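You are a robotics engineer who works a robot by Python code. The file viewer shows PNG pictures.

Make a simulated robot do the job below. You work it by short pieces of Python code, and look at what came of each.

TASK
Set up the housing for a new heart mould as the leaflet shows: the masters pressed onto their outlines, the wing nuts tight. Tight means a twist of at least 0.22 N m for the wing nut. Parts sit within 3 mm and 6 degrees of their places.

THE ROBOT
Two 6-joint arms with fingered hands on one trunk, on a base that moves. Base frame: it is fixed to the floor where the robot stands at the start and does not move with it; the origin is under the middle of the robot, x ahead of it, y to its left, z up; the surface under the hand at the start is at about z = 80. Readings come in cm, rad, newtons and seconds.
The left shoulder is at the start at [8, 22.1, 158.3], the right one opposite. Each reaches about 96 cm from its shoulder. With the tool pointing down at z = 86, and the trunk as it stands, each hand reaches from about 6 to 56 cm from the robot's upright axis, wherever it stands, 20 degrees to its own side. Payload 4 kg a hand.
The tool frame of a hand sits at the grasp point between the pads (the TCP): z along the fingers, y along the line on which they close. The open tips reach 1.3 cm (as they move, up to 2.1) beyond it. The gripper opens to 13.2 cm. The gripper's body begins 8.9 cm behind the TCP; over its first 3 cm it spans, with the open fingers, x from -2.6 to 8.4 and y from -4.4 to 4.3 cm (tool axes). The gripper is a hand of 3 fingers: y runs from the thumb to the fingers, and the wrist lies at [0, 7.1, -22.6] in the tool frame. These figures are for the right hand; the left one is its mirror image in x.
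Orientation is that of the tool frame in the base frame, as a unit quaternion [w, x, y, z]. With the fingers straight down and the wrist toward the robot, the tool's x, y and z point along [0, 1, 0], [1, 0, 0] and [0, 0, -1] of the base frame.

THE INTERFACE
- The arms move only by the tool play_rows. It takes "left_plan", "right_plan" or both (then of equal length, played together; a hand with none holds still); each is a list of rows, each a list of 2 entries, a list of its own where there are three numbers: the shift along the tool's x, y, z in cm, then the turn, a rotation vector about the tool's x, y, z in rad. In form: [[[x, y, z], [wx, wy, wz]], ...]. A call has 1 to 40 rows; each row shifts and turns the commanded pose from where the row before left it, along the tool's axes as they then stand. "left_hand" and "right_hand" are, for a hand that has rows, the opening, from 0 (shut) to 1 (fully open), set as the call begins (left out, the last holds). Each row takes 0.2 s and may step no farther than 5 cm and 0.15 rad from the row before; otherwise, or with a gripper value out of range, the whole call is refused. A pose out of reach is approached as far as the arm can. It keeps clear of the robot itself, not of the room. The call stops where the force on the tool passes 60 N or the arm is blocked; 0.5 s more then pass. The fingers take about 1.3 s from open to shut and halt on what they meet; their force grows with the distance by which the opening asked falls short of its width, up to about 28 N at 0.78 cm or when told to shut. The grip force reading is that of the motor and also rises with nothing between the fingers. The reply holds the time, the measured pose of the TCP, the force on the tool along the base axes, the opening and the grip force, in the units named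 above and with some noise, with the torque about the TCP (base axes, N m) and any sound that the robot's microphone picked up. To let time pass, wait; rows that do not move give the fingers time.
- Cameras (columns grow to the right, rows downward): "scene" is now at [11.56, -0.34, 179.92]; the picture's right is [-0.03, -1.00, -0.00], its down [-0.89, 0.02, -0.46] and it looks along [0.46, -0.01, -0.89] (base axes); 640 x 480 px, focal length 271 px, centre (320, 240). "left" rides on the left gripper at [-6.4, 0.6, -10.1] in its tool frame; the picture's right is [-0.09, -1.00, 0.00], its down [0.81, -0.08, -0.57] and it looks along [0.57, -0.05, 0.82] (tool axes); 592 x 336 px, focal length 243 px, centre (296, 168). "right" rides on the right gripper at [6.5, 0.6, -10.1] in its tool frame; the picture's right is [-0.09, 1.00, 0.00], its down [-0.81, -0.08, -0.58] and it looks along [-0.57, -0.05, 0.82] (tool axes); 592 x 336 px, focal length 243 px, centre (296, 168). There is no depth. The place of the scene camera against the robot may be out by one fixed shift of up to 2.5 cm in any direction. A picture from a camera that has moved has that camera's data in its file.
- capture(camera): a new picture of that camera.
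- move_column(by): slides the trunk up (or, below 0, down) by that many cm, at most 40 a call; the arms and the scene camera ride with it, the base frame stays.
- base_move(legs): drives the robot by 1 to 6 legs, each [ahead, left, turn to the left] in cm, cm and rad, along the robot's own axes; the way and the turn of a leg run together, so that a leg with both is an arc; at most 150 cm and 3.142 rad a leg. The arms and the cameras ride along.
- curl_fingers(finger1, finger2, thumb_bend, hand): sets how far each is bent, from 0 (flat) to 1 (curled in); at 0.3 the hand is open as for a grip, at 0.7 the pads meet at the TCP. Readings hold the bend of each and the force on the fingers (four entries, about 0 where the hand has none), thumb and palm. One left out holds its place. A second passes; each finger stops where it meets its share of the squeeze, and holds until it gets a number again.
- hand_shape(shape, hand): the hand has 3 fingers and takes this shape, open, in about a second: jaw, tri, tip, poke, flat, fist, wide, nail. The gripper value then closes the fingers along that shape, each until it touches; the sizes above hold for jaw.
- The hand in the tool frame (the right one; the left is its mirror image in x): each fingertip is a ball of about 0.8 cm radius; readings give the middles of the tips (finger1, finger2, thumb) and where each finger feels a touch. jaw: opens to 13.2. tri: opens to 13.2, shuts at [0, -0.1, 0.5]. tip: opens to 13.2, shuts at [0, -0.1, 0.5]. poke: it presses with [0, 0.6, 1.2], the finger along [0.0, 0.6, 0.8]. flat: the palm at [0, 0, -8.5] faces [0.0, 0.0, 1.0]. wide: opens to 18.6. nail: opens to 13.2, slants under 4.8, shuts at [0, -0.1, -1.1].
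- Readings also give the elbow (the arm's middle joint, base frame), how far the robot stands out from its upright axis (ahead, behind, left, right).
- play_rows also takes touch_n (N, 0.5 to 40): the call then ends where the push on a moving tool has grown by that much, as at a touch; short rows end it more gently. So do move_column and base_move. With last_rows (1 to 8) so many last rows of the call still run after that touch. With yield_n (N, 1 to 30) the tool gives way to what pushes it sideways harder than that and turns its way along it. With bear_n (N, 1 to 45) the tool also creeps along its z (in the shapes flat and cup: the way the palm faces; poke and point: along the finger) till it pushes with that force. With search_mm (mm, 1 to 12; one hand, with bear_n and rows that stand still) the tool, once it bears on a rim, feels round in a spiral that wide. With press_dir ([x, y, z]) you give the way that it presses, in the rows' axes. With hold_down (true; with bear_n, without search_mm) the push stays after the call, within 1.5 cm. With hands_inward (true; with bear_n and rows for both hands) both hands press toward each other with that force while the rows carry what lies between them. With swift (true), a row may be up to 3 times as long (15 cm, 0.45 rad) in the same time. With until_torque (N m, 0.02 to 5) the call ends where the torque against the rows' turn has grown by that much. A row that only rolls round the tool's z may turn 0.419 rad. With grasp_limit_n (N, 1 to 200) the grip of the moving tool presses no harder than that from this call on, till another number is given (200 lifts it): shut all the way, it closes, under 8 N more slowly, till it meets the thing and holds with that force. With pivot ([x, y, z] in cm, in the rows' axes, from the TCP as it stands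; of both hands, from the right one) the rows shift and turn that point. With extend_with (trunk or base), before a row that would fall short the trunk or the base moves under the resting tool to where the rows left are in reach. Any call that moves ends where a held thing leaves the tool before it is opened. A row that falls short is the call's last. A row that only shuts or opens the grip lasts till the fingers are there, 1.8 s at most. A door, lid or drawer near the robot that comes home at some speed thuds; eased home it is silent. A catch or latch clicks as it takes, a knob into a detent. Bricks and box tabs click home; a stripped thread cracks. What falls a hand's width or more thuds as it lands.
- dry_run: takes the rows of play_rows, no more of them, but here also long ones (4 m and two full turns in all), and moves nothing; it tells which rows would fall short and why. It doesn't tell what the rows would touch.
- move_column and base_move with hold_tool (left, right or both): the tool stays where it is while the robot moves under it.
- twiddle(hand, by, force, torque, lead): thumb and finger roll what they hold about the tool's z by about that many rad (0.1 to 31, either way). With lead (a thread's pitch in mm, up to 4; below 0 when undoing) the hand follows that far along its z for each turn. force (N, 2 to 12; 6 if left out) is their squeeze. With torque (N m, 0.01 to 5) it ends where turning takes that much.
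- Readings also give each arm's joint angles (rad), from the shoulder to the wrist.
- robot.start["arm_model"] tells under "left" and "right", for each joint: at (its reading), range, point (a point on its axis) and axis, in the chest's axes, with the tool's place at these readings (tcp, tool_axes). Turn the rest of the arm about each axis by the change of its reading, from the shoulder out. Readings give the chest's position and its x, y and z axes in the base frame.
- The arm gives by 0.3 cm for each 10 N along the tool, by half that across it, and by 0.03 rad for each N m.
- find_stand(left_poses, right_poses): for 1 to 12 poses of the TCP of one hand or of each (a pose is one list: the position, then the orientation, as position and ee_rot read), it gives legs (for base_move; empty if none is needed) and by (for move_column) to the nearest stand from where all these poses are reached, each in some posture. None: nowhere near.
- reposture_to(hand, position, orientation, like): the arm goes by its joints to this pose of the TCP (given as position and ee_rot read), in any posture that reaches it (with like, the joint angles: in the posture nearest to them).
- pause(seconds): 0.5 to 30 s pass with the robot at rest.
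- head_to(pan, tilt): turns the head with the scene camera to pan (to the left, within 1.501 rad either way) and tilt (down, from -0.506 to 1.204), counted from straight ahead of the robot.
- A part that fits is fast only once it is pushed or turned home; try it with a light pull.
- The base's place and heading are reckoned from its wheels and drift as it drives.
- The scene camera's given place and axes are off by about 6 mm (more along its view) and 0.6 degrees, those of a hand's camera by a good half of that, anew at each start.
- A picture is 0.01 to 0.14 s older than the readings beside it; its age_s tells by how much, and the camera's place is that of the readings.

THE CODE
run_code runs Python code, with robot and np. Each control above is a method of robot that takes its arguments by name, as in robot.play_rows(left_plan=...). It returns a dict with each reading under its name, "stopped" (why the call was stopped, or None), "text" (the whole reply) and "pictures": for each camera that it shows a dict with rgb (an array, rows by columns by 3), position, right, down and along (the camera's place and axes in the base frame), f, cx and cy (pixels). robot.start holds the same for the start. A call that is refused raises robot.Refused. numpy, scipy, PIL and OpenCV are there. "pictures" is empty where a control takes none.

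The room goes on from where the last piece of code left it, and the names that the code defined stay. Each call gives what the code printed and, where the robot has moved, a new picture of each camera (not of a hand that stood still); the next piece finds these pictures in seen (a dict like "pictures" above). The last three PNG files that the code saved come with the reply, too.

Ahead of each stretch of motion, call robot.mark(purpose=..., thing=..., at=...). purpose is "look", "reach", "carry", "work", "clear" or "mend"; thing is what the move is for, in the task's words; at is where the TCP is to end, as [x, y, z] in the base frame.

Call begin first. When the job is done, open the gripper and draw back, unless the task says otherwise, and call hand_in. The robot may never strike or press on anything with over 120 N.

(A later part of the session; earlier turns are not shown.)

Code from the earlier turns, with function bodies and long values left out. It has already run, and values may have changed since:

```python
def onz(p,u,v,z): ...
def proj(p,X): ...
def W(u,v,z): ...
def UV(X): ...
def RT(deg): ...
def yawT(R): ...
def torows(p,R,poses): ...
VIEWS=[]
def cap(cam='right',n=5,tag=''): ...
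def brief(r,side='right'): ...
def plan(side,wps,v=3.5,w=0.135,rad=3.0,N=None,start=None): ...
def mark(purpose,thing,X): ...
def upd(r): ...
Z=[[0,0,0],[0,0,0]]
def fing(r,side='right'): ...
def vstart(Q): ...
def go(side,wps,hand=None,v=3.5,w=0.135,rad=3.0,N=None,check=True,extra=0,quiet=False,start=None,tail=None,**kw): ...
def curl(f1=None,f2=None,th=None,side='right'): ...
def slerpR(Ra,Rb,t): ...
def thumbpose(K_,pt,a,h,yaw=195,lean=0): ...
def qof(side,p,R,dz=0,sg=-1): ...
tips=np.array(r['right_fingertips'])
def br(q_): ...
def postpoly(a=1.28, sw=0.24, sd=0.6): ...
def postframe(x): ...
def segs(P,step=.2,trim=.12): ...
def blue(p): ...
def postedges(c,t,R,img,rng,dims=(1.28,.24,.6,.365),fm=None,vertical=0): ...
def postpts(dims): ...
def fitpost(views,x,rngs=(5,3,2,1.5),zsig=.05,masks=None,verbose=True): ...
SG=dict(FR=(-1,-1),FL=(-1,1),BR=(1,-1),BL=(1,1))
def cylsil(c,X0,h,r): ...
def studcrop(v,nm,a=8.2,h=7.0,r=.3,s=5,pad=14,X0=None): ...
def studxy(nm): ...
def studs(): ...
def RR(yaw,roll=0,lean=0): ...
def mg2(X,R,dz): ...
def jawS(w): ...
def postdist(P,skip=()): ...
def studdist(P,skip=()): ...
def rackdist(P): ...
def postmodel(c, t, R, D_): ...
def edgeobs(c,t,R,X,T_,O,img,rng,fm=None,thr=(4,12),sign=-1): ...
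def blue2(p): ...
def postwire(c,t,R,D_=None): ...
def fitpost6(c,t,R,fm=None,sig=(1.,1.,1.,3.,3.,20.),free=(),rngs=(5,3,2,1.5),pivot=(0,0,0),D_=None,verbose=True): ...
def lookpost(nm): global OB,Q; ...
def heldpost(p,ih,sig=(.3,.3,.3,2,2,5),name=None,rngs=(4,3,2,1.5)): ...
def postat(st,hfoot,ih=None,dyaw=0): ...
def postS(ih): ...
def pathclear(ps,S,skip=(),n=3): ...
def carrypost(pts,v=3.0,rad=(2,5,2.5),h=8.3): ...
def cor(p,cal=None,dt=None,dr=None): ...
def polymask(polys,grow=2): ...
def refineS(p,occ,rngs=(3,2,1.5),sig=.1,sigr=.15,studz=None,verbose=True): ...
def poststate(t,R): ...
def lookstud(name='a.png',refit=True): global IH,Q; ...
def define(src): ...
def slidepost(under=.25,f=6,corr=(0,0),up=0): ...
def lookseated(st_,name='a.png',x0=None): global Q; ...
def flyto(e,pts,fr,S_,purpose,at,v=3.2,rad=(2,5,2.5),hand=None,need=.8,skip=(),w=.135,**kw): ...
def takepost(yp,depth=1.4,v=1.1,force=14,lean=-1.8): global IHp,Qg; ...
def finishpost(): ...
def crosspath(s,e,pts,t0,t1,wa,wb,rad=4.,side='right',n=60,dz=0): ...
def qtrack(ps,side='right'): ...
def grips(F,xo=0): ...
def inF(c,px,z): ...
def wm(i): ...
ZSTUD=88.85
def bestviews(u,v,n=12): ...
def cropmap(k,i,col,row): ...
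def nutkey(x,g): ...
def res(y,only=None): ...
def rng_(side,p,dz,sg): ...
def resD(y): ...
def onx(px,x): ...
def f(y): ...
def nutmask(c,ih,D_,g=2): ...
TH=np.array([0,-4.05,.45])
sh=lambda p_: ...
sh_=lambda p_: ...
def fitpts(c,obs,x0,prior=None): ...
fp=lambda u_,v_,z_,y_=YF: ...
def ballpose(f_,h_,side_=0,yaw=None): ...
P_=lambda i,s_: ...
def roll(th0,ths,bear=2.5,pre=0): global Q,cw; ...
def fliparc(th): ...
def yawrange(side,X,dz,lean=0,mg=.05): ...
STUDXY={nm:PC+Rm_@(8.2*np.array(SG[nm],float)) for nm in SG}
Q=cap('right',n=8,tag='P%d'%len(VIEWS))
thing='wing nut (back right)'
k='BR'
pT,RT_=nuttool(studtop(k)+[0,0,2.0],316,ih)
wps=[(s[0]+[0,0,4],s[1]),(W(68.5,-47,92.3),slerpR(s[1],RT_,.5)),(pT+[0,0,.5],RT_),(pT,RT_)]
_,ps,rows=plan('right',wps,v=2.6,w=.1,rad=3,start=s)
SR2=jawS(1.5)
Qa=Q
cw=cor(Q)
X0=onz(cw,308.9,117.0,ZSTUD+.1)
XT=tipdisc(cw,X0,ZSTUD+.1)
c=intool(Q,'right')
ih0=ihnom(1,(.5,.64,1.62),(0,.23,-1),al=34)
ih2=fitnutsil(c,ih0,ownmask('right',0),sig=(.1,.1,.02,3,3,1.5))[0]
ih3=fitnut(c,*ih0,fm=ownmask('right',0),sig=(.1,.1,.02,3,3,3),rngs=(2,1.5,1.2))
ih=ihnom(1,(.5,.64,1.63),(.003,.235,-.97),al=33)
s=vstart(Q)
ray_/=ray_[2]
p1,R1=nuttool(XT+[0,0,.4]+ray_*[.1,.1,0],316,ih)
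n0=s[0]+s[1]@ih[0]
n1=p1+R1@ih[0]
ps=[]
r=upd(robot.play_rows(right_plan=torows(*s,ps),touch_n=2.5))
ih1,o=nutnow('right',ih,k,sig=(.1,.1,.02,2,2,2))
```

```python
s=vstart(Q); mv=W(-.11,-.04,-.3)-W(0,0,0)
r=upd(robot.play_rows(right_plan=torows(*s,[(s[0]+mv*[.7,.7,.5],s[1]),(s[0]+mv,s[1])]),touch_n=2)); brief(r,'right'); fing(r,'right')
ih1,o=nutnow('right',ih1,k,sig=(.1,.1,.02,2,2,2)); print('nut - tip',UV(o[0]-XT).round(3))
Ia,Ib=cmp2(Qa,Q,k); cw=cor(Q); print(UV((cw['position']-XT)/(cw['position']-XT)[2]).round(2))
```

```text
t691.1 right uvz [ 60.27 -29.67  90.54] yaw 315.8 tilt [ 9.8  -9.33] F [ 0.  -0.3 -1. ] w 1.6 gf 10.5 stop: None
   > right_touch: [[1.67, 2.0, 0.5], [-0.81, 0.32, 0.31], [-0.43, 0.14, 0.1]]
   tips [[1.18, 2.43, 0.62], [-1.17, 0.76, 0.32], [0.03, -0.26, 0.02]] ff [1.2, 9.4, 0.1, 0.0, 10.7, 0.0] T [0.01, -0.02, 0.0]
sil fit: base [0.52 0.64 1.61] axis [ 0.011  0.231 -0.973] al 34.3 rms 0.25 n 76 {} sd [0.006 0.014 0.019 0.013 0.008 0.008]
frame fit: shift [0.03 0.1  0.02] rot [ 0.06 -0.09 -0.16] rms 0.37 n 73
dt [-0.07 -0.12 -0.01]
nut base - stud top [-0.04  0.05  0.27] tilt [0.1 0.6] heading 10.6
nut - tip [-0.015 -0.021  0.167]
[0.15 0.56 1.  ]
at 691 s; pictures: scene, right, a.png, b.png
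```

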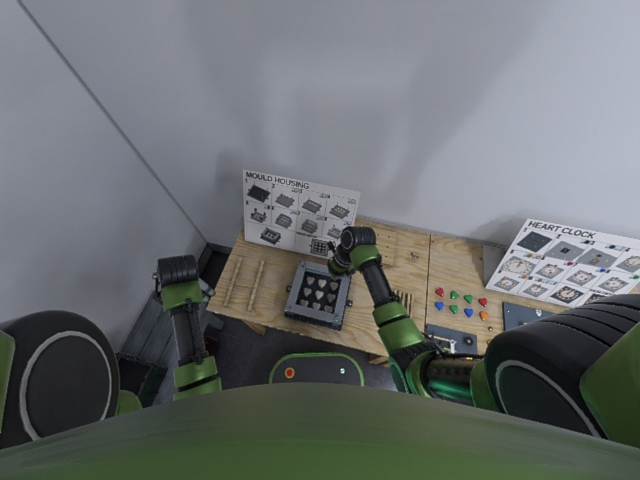

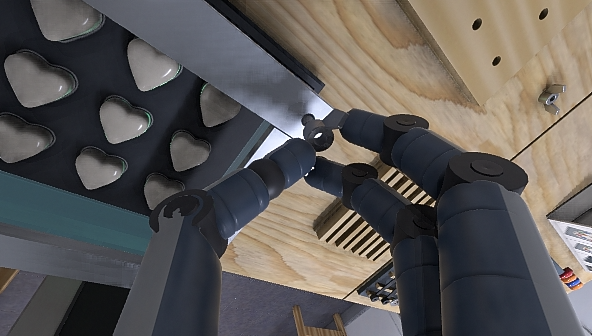

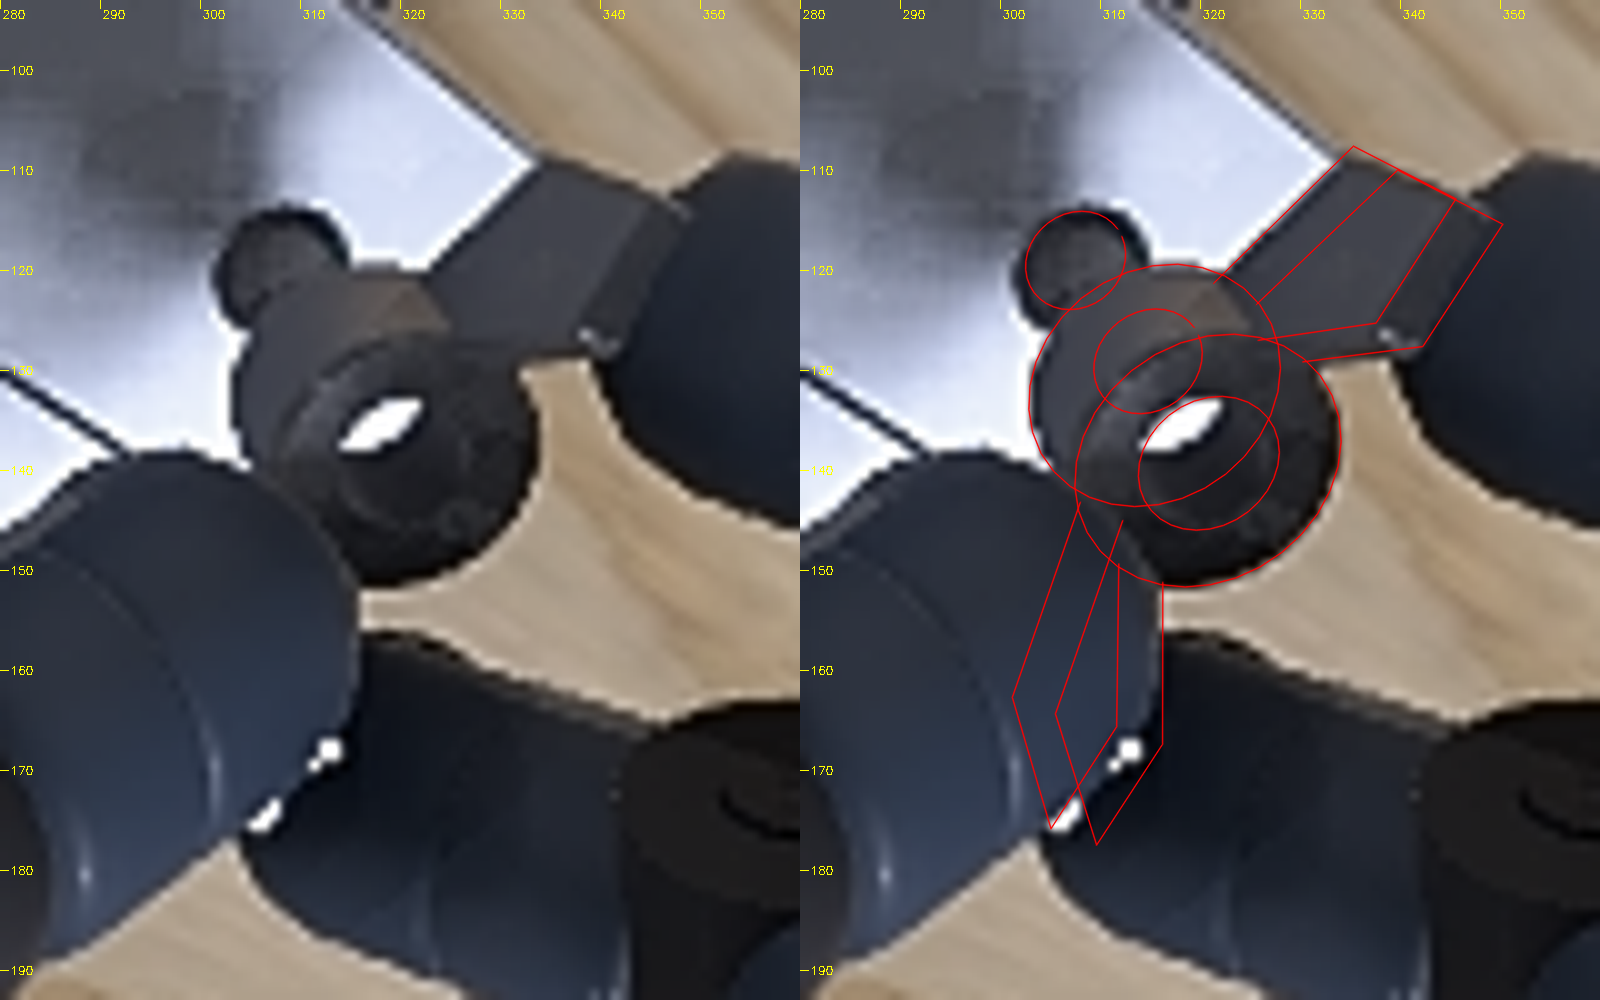

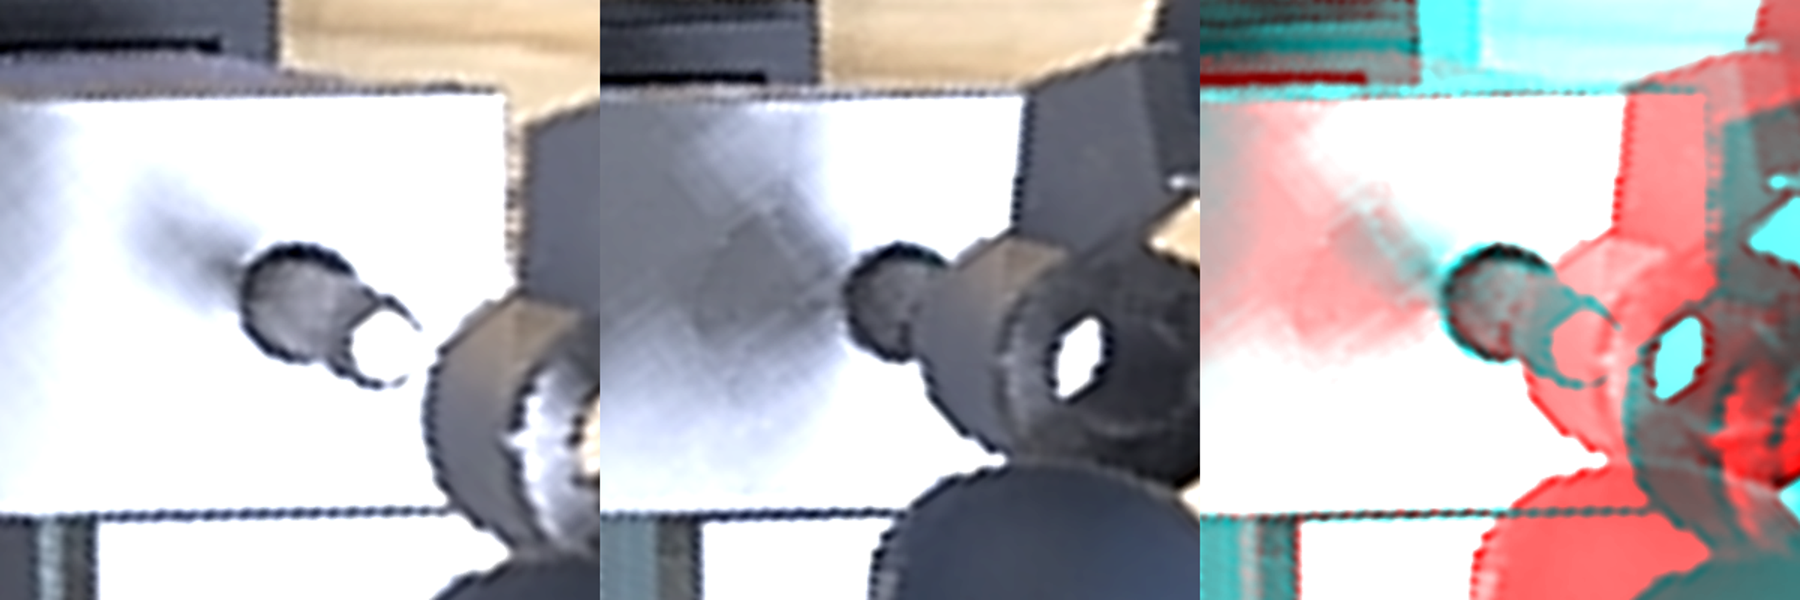

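```python
s=vstart(Q); ihS=ih1
off=[(0,.005,-.08),(.005,.01,-.16),(.005,.01,-.24),(.005,.005,-.32),(.005,0,-.4)]
r=upd(robot.play_rows(right_plan=torows(*s,[(s[0]+W(*x)-W(0,0,0),s[1]) for x in off])+[Z]*2,touch_n=1.8)); brief(r,'right'); fing(r,'right')
ih1,o=nutnow('right',ihS,k,sig=(.1,.1,.03,3,3,3)); print('nut - tip',UV(o[0]-XT).round(3))
```

```text
t692.7 right uvz [ 60.25 -29.66  90.19] yaw 315.7 tilt [ 9.89 -9.3 ] F [ 0.3 -0.2 -0.8] w 1.61 gf 10.9 stop: None
   > left_mean force: [-0.39, 0.08, -0.12]
   > right_mean force: [0.0, -0.43, -0.19]
   > right_touch: [[1.61, 2.05, 0.52], [-0.74, 0.3, 0.31], [-0.34, 0.22, 0.18]]
   tips [[1.18, 2.43, 0.62], [-1.17, 0.76, 0.32], [0.03, -0.26, 0.02]] ff [1.3, 9.4, 0.0, 0.0, 10.6, 0.0] T [-0.01, -0.02, 0.01]
sil fit: base [0.54 0.62 1.58] axis [-0.004  0.251 -0.968] al 34.5 rms 0.28 n 74 {} sd [0.007 0.018 0.026 0.017 0.009 0.009]
frame fit: shift [-0.08  0.05  0.05] rot [ 0.06 -0.19 -0.21] rms 0.39 n 63
dt [ 0.   -0.16 -0.07]
nut base - stud top [ 0.02  0.05 -0.12] tilt [ 0.3 -0.9] heading 10.4
nut - tip [ 0.046 -0.025 -0.215]
at 693 s; pictures: scene, right, a.png
```

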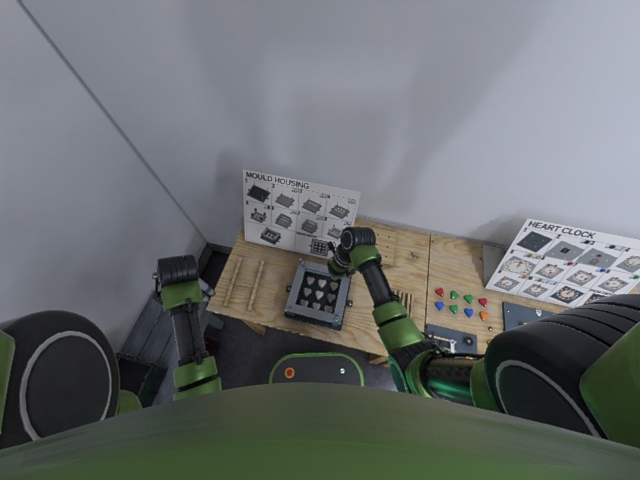

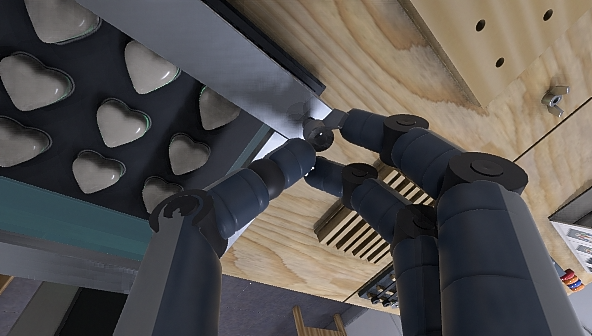

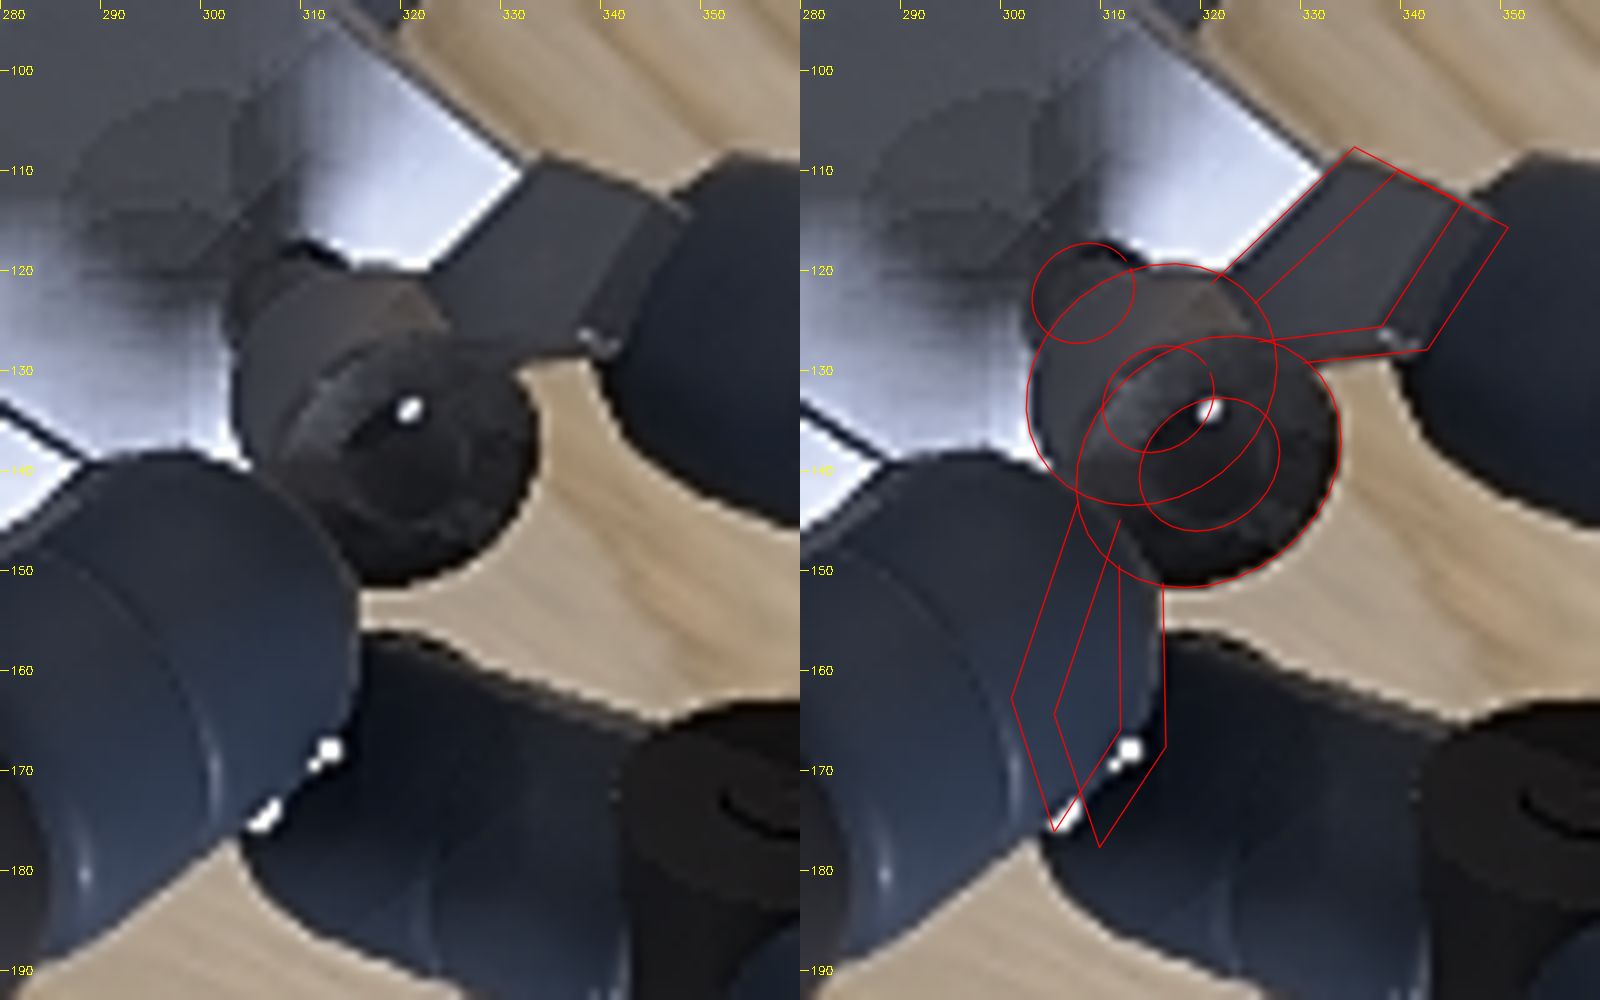

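```python
s=vstart(Q)
off=[(-.005,0,-.13),(-.01,0,-.26),(-.01,0,-.39),(-.01,0,-.52),(-.01,0,-.62)]
r=upd(robot.play_rows(right_plan=torows(*s,[(s[0]+W(*x)-W(0,0,0),s[1]) for x in off])+[Z]*2,touch_n=2)); brief(r,'right'); fing(r,'right')
ih1,o=nutnow('right',ihS,k,sig=(.1,.1,.03,3,3,3)); print('nut - tip',UV(o[0]-XT).round(3))
```

```text
t694.3 right uvz [ 60.28 -29.65  89.56] yaw 315.7 tilt [ 9.82 -9.29] F [-0.4 -1.   0.7] w 1.6 gf 11.0 stop: None
   > left_mean force: [0.11, 0.27, 0.06]
   > right_mean force: [-0.32, -0.82, 0.21]
   > right_touch: [[1.55, 2.03, 0.5], [-0.91, 0.35, 0.37], [-0.42, 0.14, 0.18]]
   tips [[1.18, 2.43, 0.62], [-1.17, 0.76, 0.32], [0.03, -0.26, 0.02]] ff [1.6, 9.5, 0.1, 0.1, 10.3, 0.1] T [-0.02, 0.01, 0.01]
sil fit: base [0.52 0.65 1.58] axis [ 0.002  0.245 -0.97 ] al 34.6 rms 0.26 n 73 {} sd [0.007 0.017 0.025 0.019 0.01  0.009]
frame fit: shift [ 0.09 -0.    0.01] rot [ 0.03 -0.11 -0.13] rms 0.31 n 63
dt [-0.09 -0.16 -0.08]
nut base - stud top [-0.04  0.03 -0.75] tilt [ 0.3 -0.4] heading 10.3
nut - tip [-0.013 -0.044 -0.848]
at 694 s; pictures: scene, right, a.png
```

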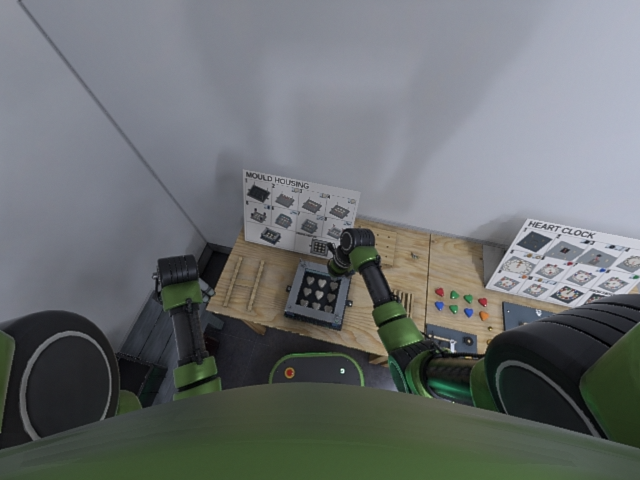

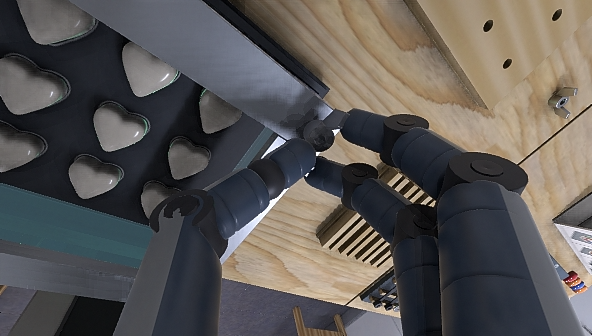

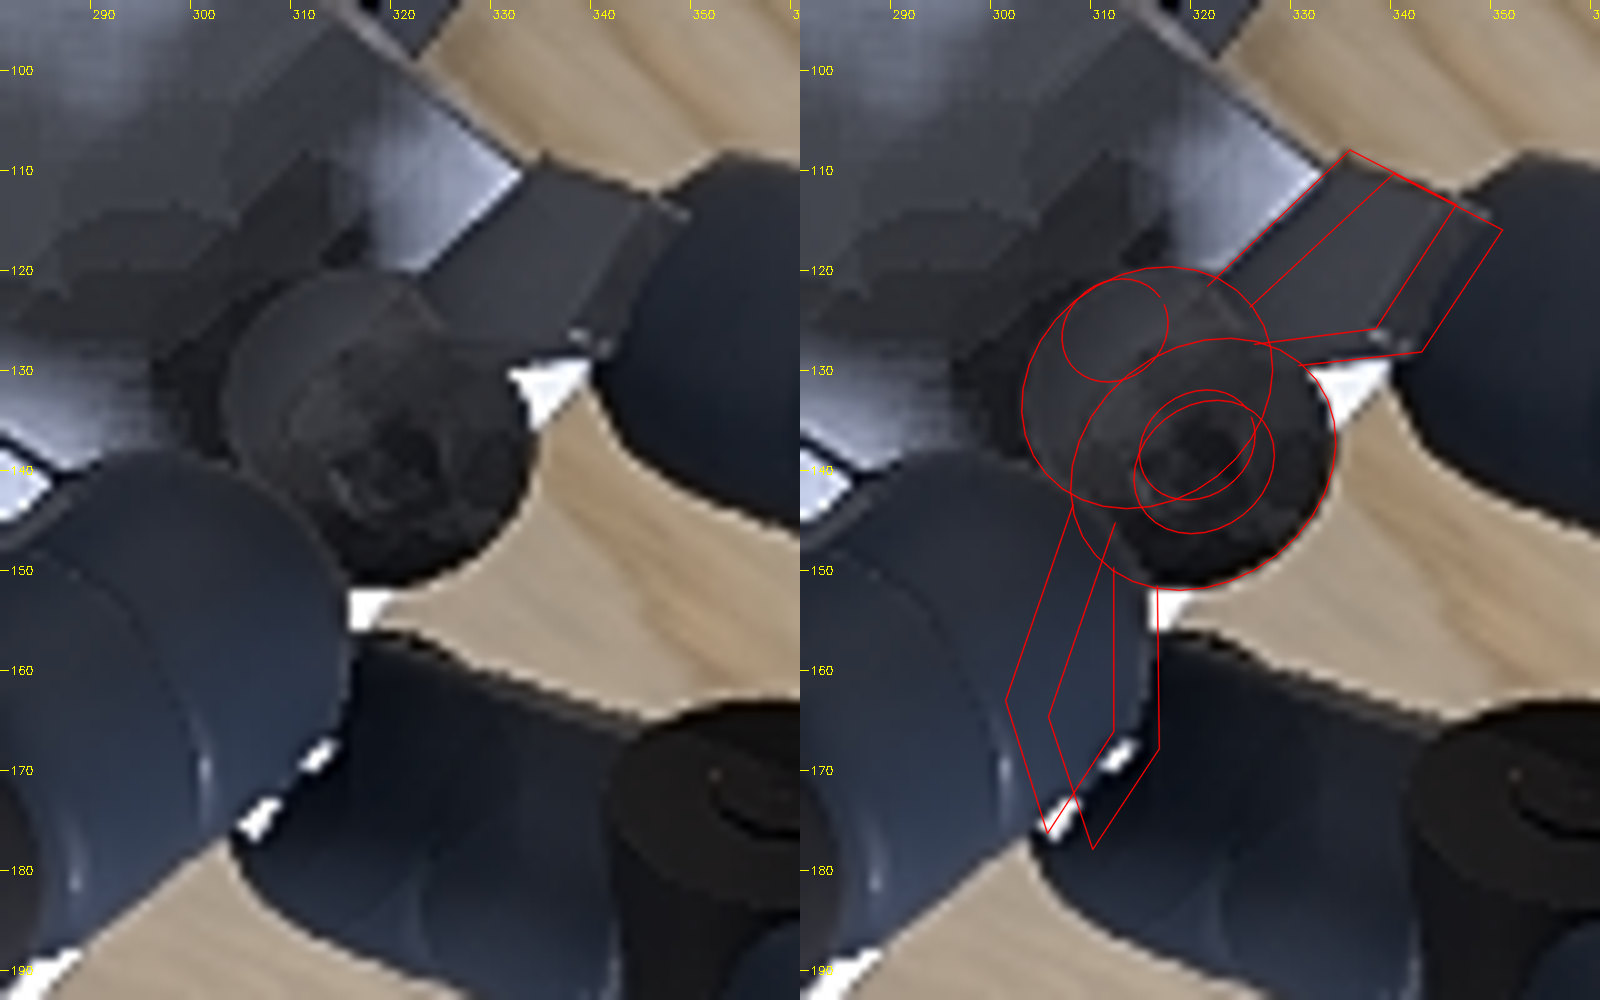

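```python
s=vstart(Q); H0=10.3
Xc=o[0]+o[1][:,2]*.45+W(-.02,-.03,0)-W(0,0,0)
ps=turnposes(s,Xc,-42,0,7,dxy=W(-.02,-.03,0)-W(0,0,0)); rows=torows(*s,ps)
print(robot.dry_run(right_plan=rows)['text'][:30]); print(houseclear([s]+ps,jawS(1.5)),pathclear([s]+ps,jawS(1.5),skip=SG))
pd=[float(x) for x in s[1].T@np.array([0,0,-1.])]
mark('work',thing,ps[-1][0])
r=upd(robot.play_rows(right_plan=[Z]*3+rows+[Z]*2,bear_n=2.5,press_dir=pd)); brief(r,'right'); fing(r,'right')
ih1,o=nutnow('right',ih1,k,sig=(.15,.15,.08,4,4,5)); print(UV(o[0]-studtop(k)).round(3))
```

```text
every row is in reach
right fi
[0.6, 0.6, 0.6, 0.6, 0.6, 0.6, 0.6] [-0.1  1.4  9.7 13. ]
t696.9 right uvz [ 60.74 -29.01  89.11] yaw 274.0 tilt [  0.95 -13.61] F [-3.  -1.2  2.4] w 1.58 gf 9.2 stop: None
   > left_mean force: [-0.01, -0.64, -0.59]
   > right_mean force: [-0.47, -1.52, 1.24]
   > right_touch: [[1.5, 1.99, 0.52], [-0.77, 0.19, 0.17], [-0.34, 0.24, 0.27]]
   tips [[1.18, 2.43, 0.62], [-1.17, 0.76, 0.32], [0.04, -0.45, 0.18]] ff [2.3, 7.9, 0.0, 0.1, 8.3, 0.0] T [-0.01, -0.02, 0.02]
sil fit: base [0.66 0.78 1.37] axis [-0.031  0.19  -0.981] al 34.7 rms 0.33 n 74 {} sd [0.009 0.028 0.043 0.017 0.012 0.009]
frame fit: shift [ 0.01 -0.04 -0.1 ] rot [-0.09 -0.19 -0.27] rms 0.39 n 180
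dt [-0.1  -0.12  0.02]
nut base - stud top [ 0.06 -0.   -0.87] tilt [-2.   2.7] heading -30.9
[ 0.058 -0.001 -0.866]
at 697 s; pictures: scene, right, a.png
```

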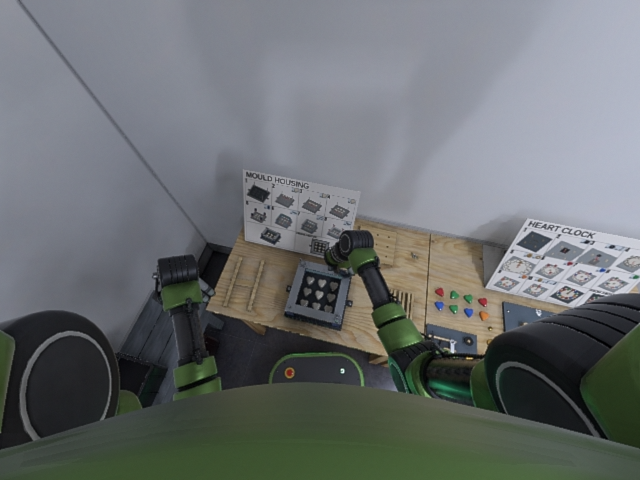

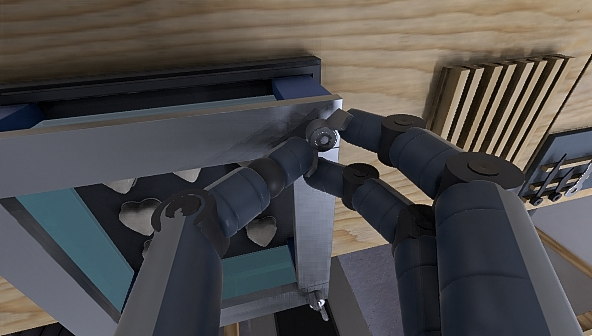

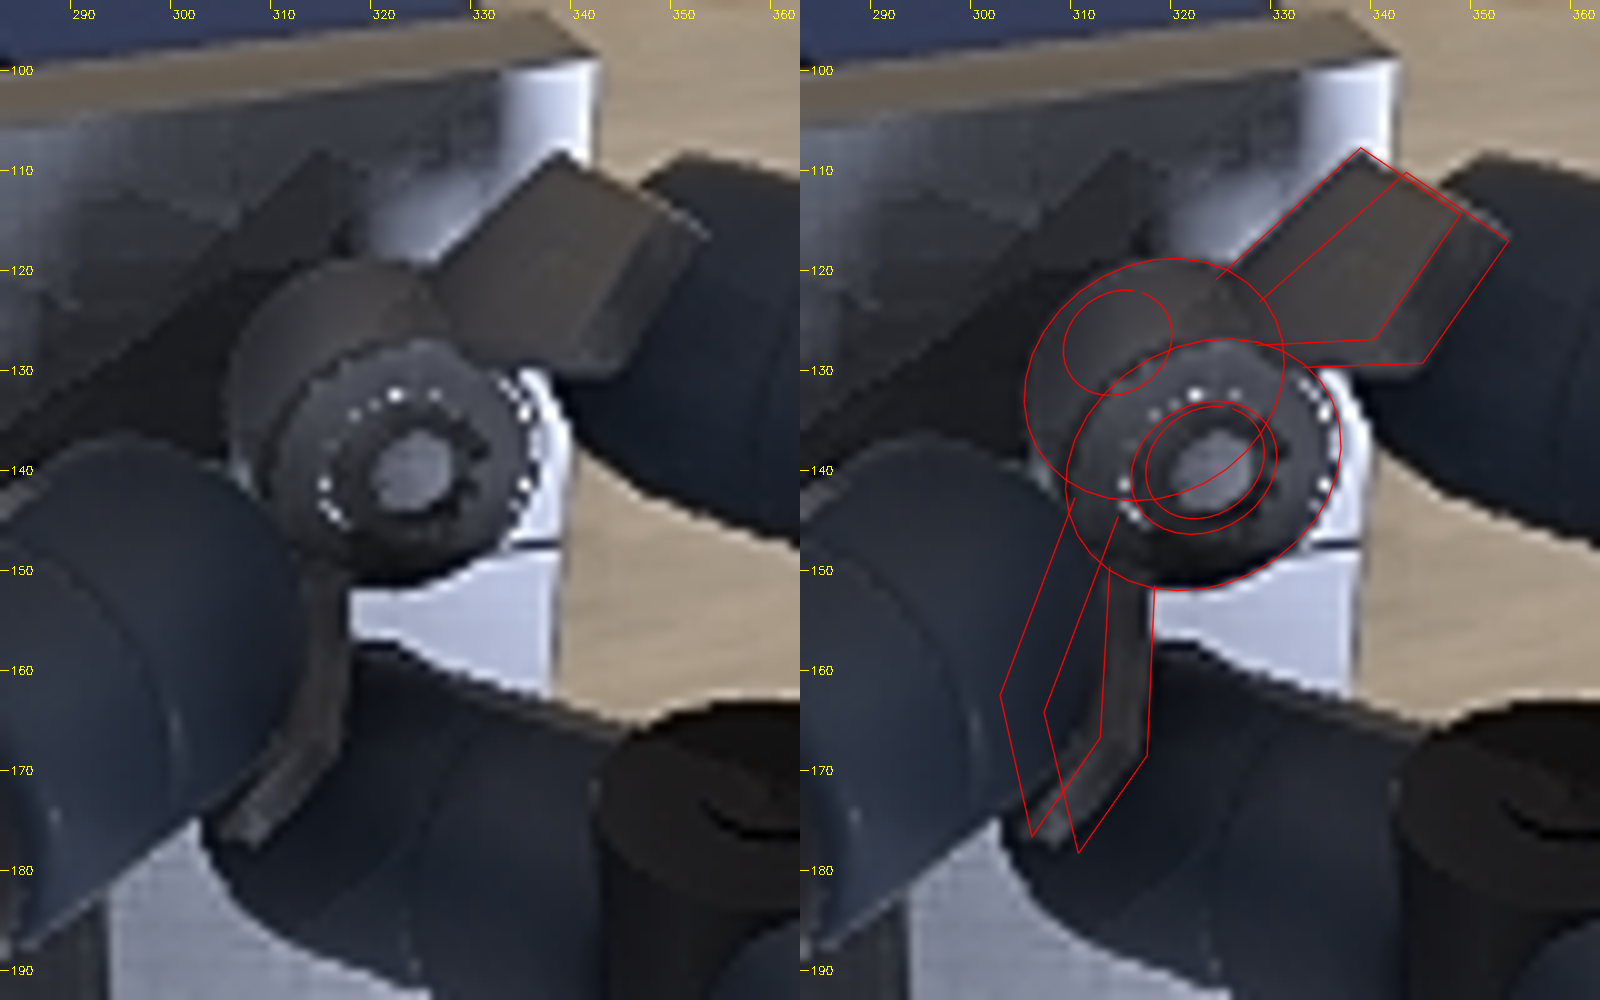

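```python
STUDXY['BR']=STUDXY['BR']+[-.02,.04]
s=vstart(Q); y0=yawT(s[1])%360
mark('work',thing,np.r_[s[0][:2],89.7])
r=curl(f1=.48,f2=.48,side='right')
dt=W(-.08,-.13,-.02)-W(0,0,0); Q=cap('right',n=6,tag='T%d'%len(VIEWS)); Q['dt']=dt; s=vstart(Q); print(UV(s[0]).round(2))
e=(np.r_[(s[0]+RT(y0)@np.array([.08,-.2,0]))[:2],89.7],RT(y0))
ps=[(s[0]+(e[0]-s[0])*t,slerpR(s[1],e[1],tr)) for t,tr in ((.5,.25),(.85,.65),(1,1))]
r=upd(robot.play_rows(right_plan=torows(*s,ps))); brief(r,'right'); fing(r,'right')
hd,ihn=nutlook('right',k,-31,zb=87.93)
```

```text
t699.1 right uvz [ 60.76 -29.1   89.07] yaw 273.5 tilt [  0.86 -13.53] F [ 1.8  0.5 -0.4] w 3.51 gf 0.1 stop: None
   > left_mean force: [-0.14, 0.06, 0.09]
   > right_mean force: [0.13, 0.14, 0.19]
   > right_touch: [-, -, [-0.49, 0.14, 0.44]]
   tips [[1.14, 4.32, 0.64], [-1.25, 4.42, 0.47], [-0.02, -0.54, 0.16]] ff [0.0, 0.1, 0.1, 0.1, 0.4, 0.1] T [0.02, -0.03, -0.01]
   bend [0.49, 0.48, 0.74]
[ 60.68 -29.23  89.05]
t700.3 right uvz [ 60.87 -29.04  89.78] yaw 274.1 tilt [0.21 0.24] F [-0.7  0.5 -0.1] w 3.63 gf 0.0 stop: None
   tips [[1.14, 4.32, 0.64], [-1.18, 4.56, 0.47], [0.02, -0.61, 0.19]] ff [0.0, 0.1, 0.1, 0.0, 0.0, 0.0] T [0.02, 0.02, 0.01]
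frame fit: shift [ 0.02 -0.12  0.01] rot [ 0.13  0.06 -0.3 ] rms 0.33 n 221
dt [-0.1  -0.01 -0.03]
nut fit: shift [0.04 0.02 0.  ] rot [ 0.7  0.1 -1.6] rms 0.52 n 82
nut [ 0.04  0.   -0.91] heading -32.6 in tool [0.48 1.11 1.82] wing dir 36.7 tips in nut [[2.44, -2.17, 1.2], [0.73, -3.75, 1.38], [-1.4, 1.11, 1.62]]
at 700 s; pictures: scene, right, a.png
```

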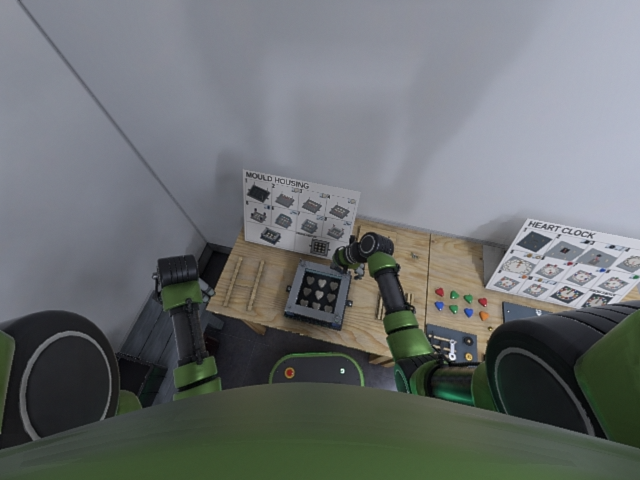

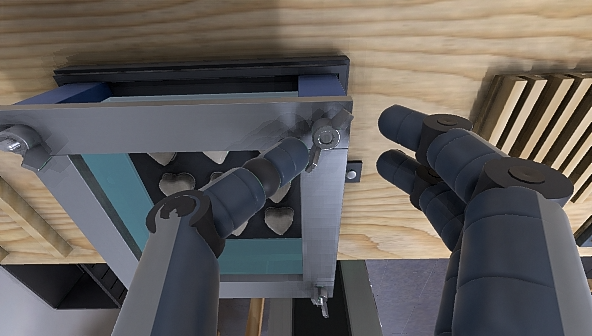

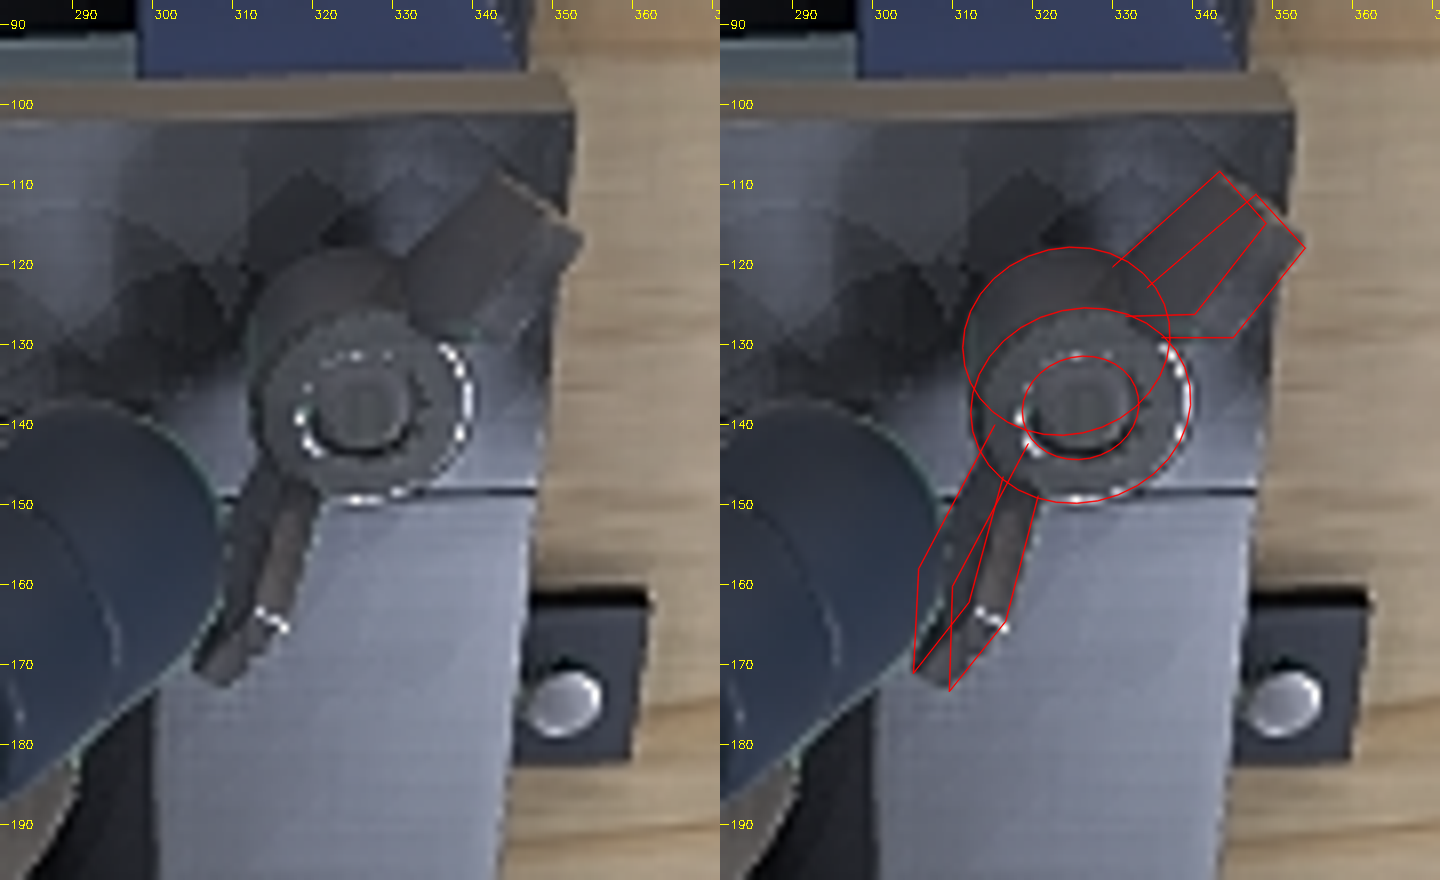

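```python
Q['dt']=W(-.13,-.03,-.03)-W(0,0,0); s=vstart(Q); y0=yawT(s[1])%360
e=thumbpose(k,RT(y0+1),TH,45,1.85,89.22)
ent=[(s[0]+(e[0]-s[0])*t,slerpR(s[1],e[1],t)) for t in (.08,.2,.32,.44,.56,.68,.79,.9,1)]
ps=ent+spinposes(k,45,31,y0+1,y0+12,89.22,89.15,rho=1.78)
rows=torows(*s,ps); print(len(rows),robot.dry_run(right_plan=rows)['text'][:30])
S6=jawS(6.5); print(min(houseclear(ps,S6)),pathclear(ps,S6,skip=('BR',)))
mark('work',thing,ps[-1][0])
r=upd(robot.play_rows(right_plan=rows,right_hand=.49,grasp_limit_n=200,touch_n=11)); brief(r,'right'); fing(r,'right')
SP.update(cmd=ps[-1],a=45-31*12,y=y0+12,z=89.15)
hd,o=onstud2('right',k,87.84); print('meas-cmd',UV(cor(Q)['t']-SP['cmd'][0]).round(2))
```

```text
40 every row is in reach
right fi
1.1 [0.6 1.8 7.5 6.6]
t709.0 right uvz [ 64.07 -33.05  89.65] yaw 285.9 tilt [-0.06 -0.42] F [-0.8  2.6  0.3] w 6.5 gf 0.1 stop: None
   > right_touch: [-, -, [-0.12, -3.73, 0.4]]
   tips [[1.19, 4.08, 0.47], [-1.22, 3.97, 0.49], [0.02, -4.16, 0.44]] ff [0.1, 0.0, 0.1, 0.1, 1.9, 0.1] T [0.04, 0.03, -0.04]
frame fit: shift [-0.1  -0.02 -0.  ] rot [-0.05 -0.1  -0.28] rms 0.32 n 200
dt [-0.04 -0.02 -0.02]
offsets [(14.7, 16), (14.1, 12), (12.3, 96), (11.8, 8)]
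nut fit: shift [ 0.04 -0.02 -0.  ] rot [-0.2 -0.3  0.8] rms 0.52 n 61
nut [ 0.05 -0.01 -1.01] heading 18.0 thumb ang,rho,z [33.16  1.93 89.17] in nut [1.82 0.52 1.32]
meas-cmd [0.07 0.15 0.05]
at 709 s; pictures: scene, right, a.png
```

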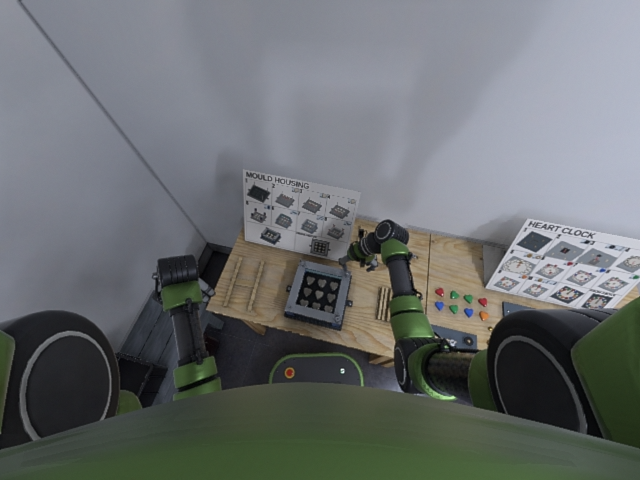

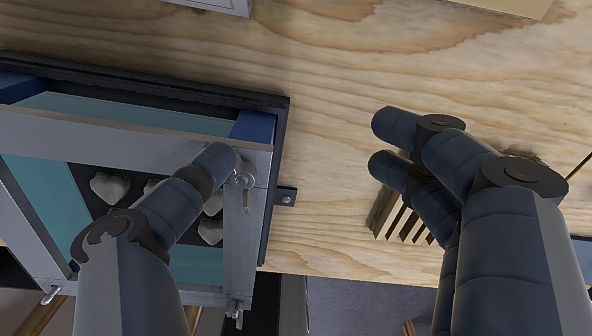

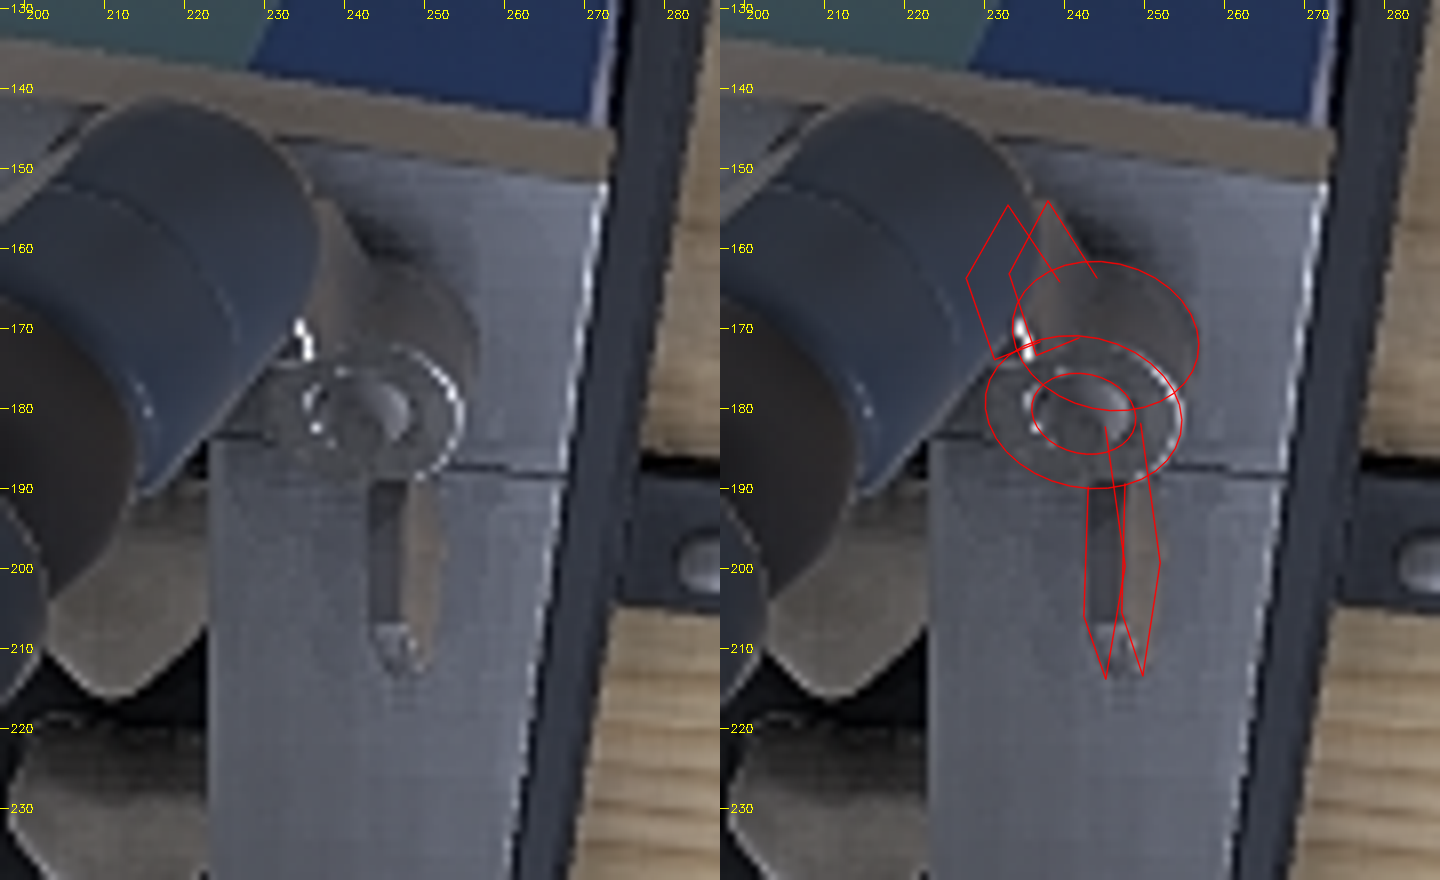

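```python
r=spin3('right',k,40,300,89.02,rho=1.74)
if r['stopped'] is None:
    hd,o=onstud2('right',k,87.71,name='b.png'); print('meas-cmd',UV(cor(Q)['t']-SP['cmd'][0]).round(2))
    r=spin3('right',k,40,314,88.88,rho=1.74)
hd,o=onstud2('right',k,87.57); print('meas-cmd',UV(cor(Q)['t']-SP['cmd'][0]).round(2))
```

```text
t717.6 right uvz [ 63.62 -35.4   89.63] yaw 299.7 tilt [ 0.07 -0.29] F [ 3.4 -1.   0.6] w 6.25 gf 0.1 stop: None
   > right_touch: [-, -, [-0.49, -4.77, 0.75]]
   tips [[1.19, 4.08, 0.47], [-1.22, 3.97, 0.49], [0.07, -3.89, 0.38]] ff [0.0, 0.0, 0.0, 0.0, 2.4, 0.1] T [0.0, 0.04, -0.05]
   thumb angle -807
frame fit: shift [-0.12  0.02 -0.  ] rot [-0.16 -0.12 -0.3 ] rms 0.38 n 76
dt [ 0.05 -0.04  0.01]
offsets [(14.2, 156), (13.6, 152), (13.4, 148), (12.2, 20)]
nut fit: shift [-0.06 -0.07  0.06] rot [-1.6 -0.8  1.2] rms 0.54 n 76
nut [ 0.1   0.02 -1.08] heading 130.0 thumb ang,rho,z [-75.13   1.98  89.24] in nut [-1.73  0.89  1.52]
meas-cmd [0.16 0.09 0.18]
t726.2 right uvz [ 62.8  -32.25  89.58] yaw 314.2 tilt [-0.14 -0.27] F [-0.1  0.5 -0.1] w 6.71 gf 0.0 stop: None
   tips [[1.19, 4.08, 0.47], [-1.22, 3.97, 0.49], [0.04, -4.38, 0.57]] ff [0.1, 0.0, 0.0, 0.0, 0.1, 0.1] T [0.01, -0.03, 0.0]
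   thumb angle -1287
frame fit: shift [ 0.05 -0.07 -0.  ] rot [-0.03  0.08 -0.37] rms 0.29 n 83
dt [-0.02  0.01  0.01]
offsets [(16.6, 24), (15.8, 20), (15.7, 28), (15.2, 88)]
nut fit: shift [-0.07 -0.01  0.03] rot [-0.4 -0.7  0.4] rms 0.47 n 71
nut [ 0.04 -0.04 -1.25] heading 122.2 thumb ang,rho,z [145.81   1.86  89.01] in nut [1.78 0.75 1.39]
meas-cmd [0.09 0.14 0.27]
at 726 s; pictures: scene, right, b.png, a.png
```

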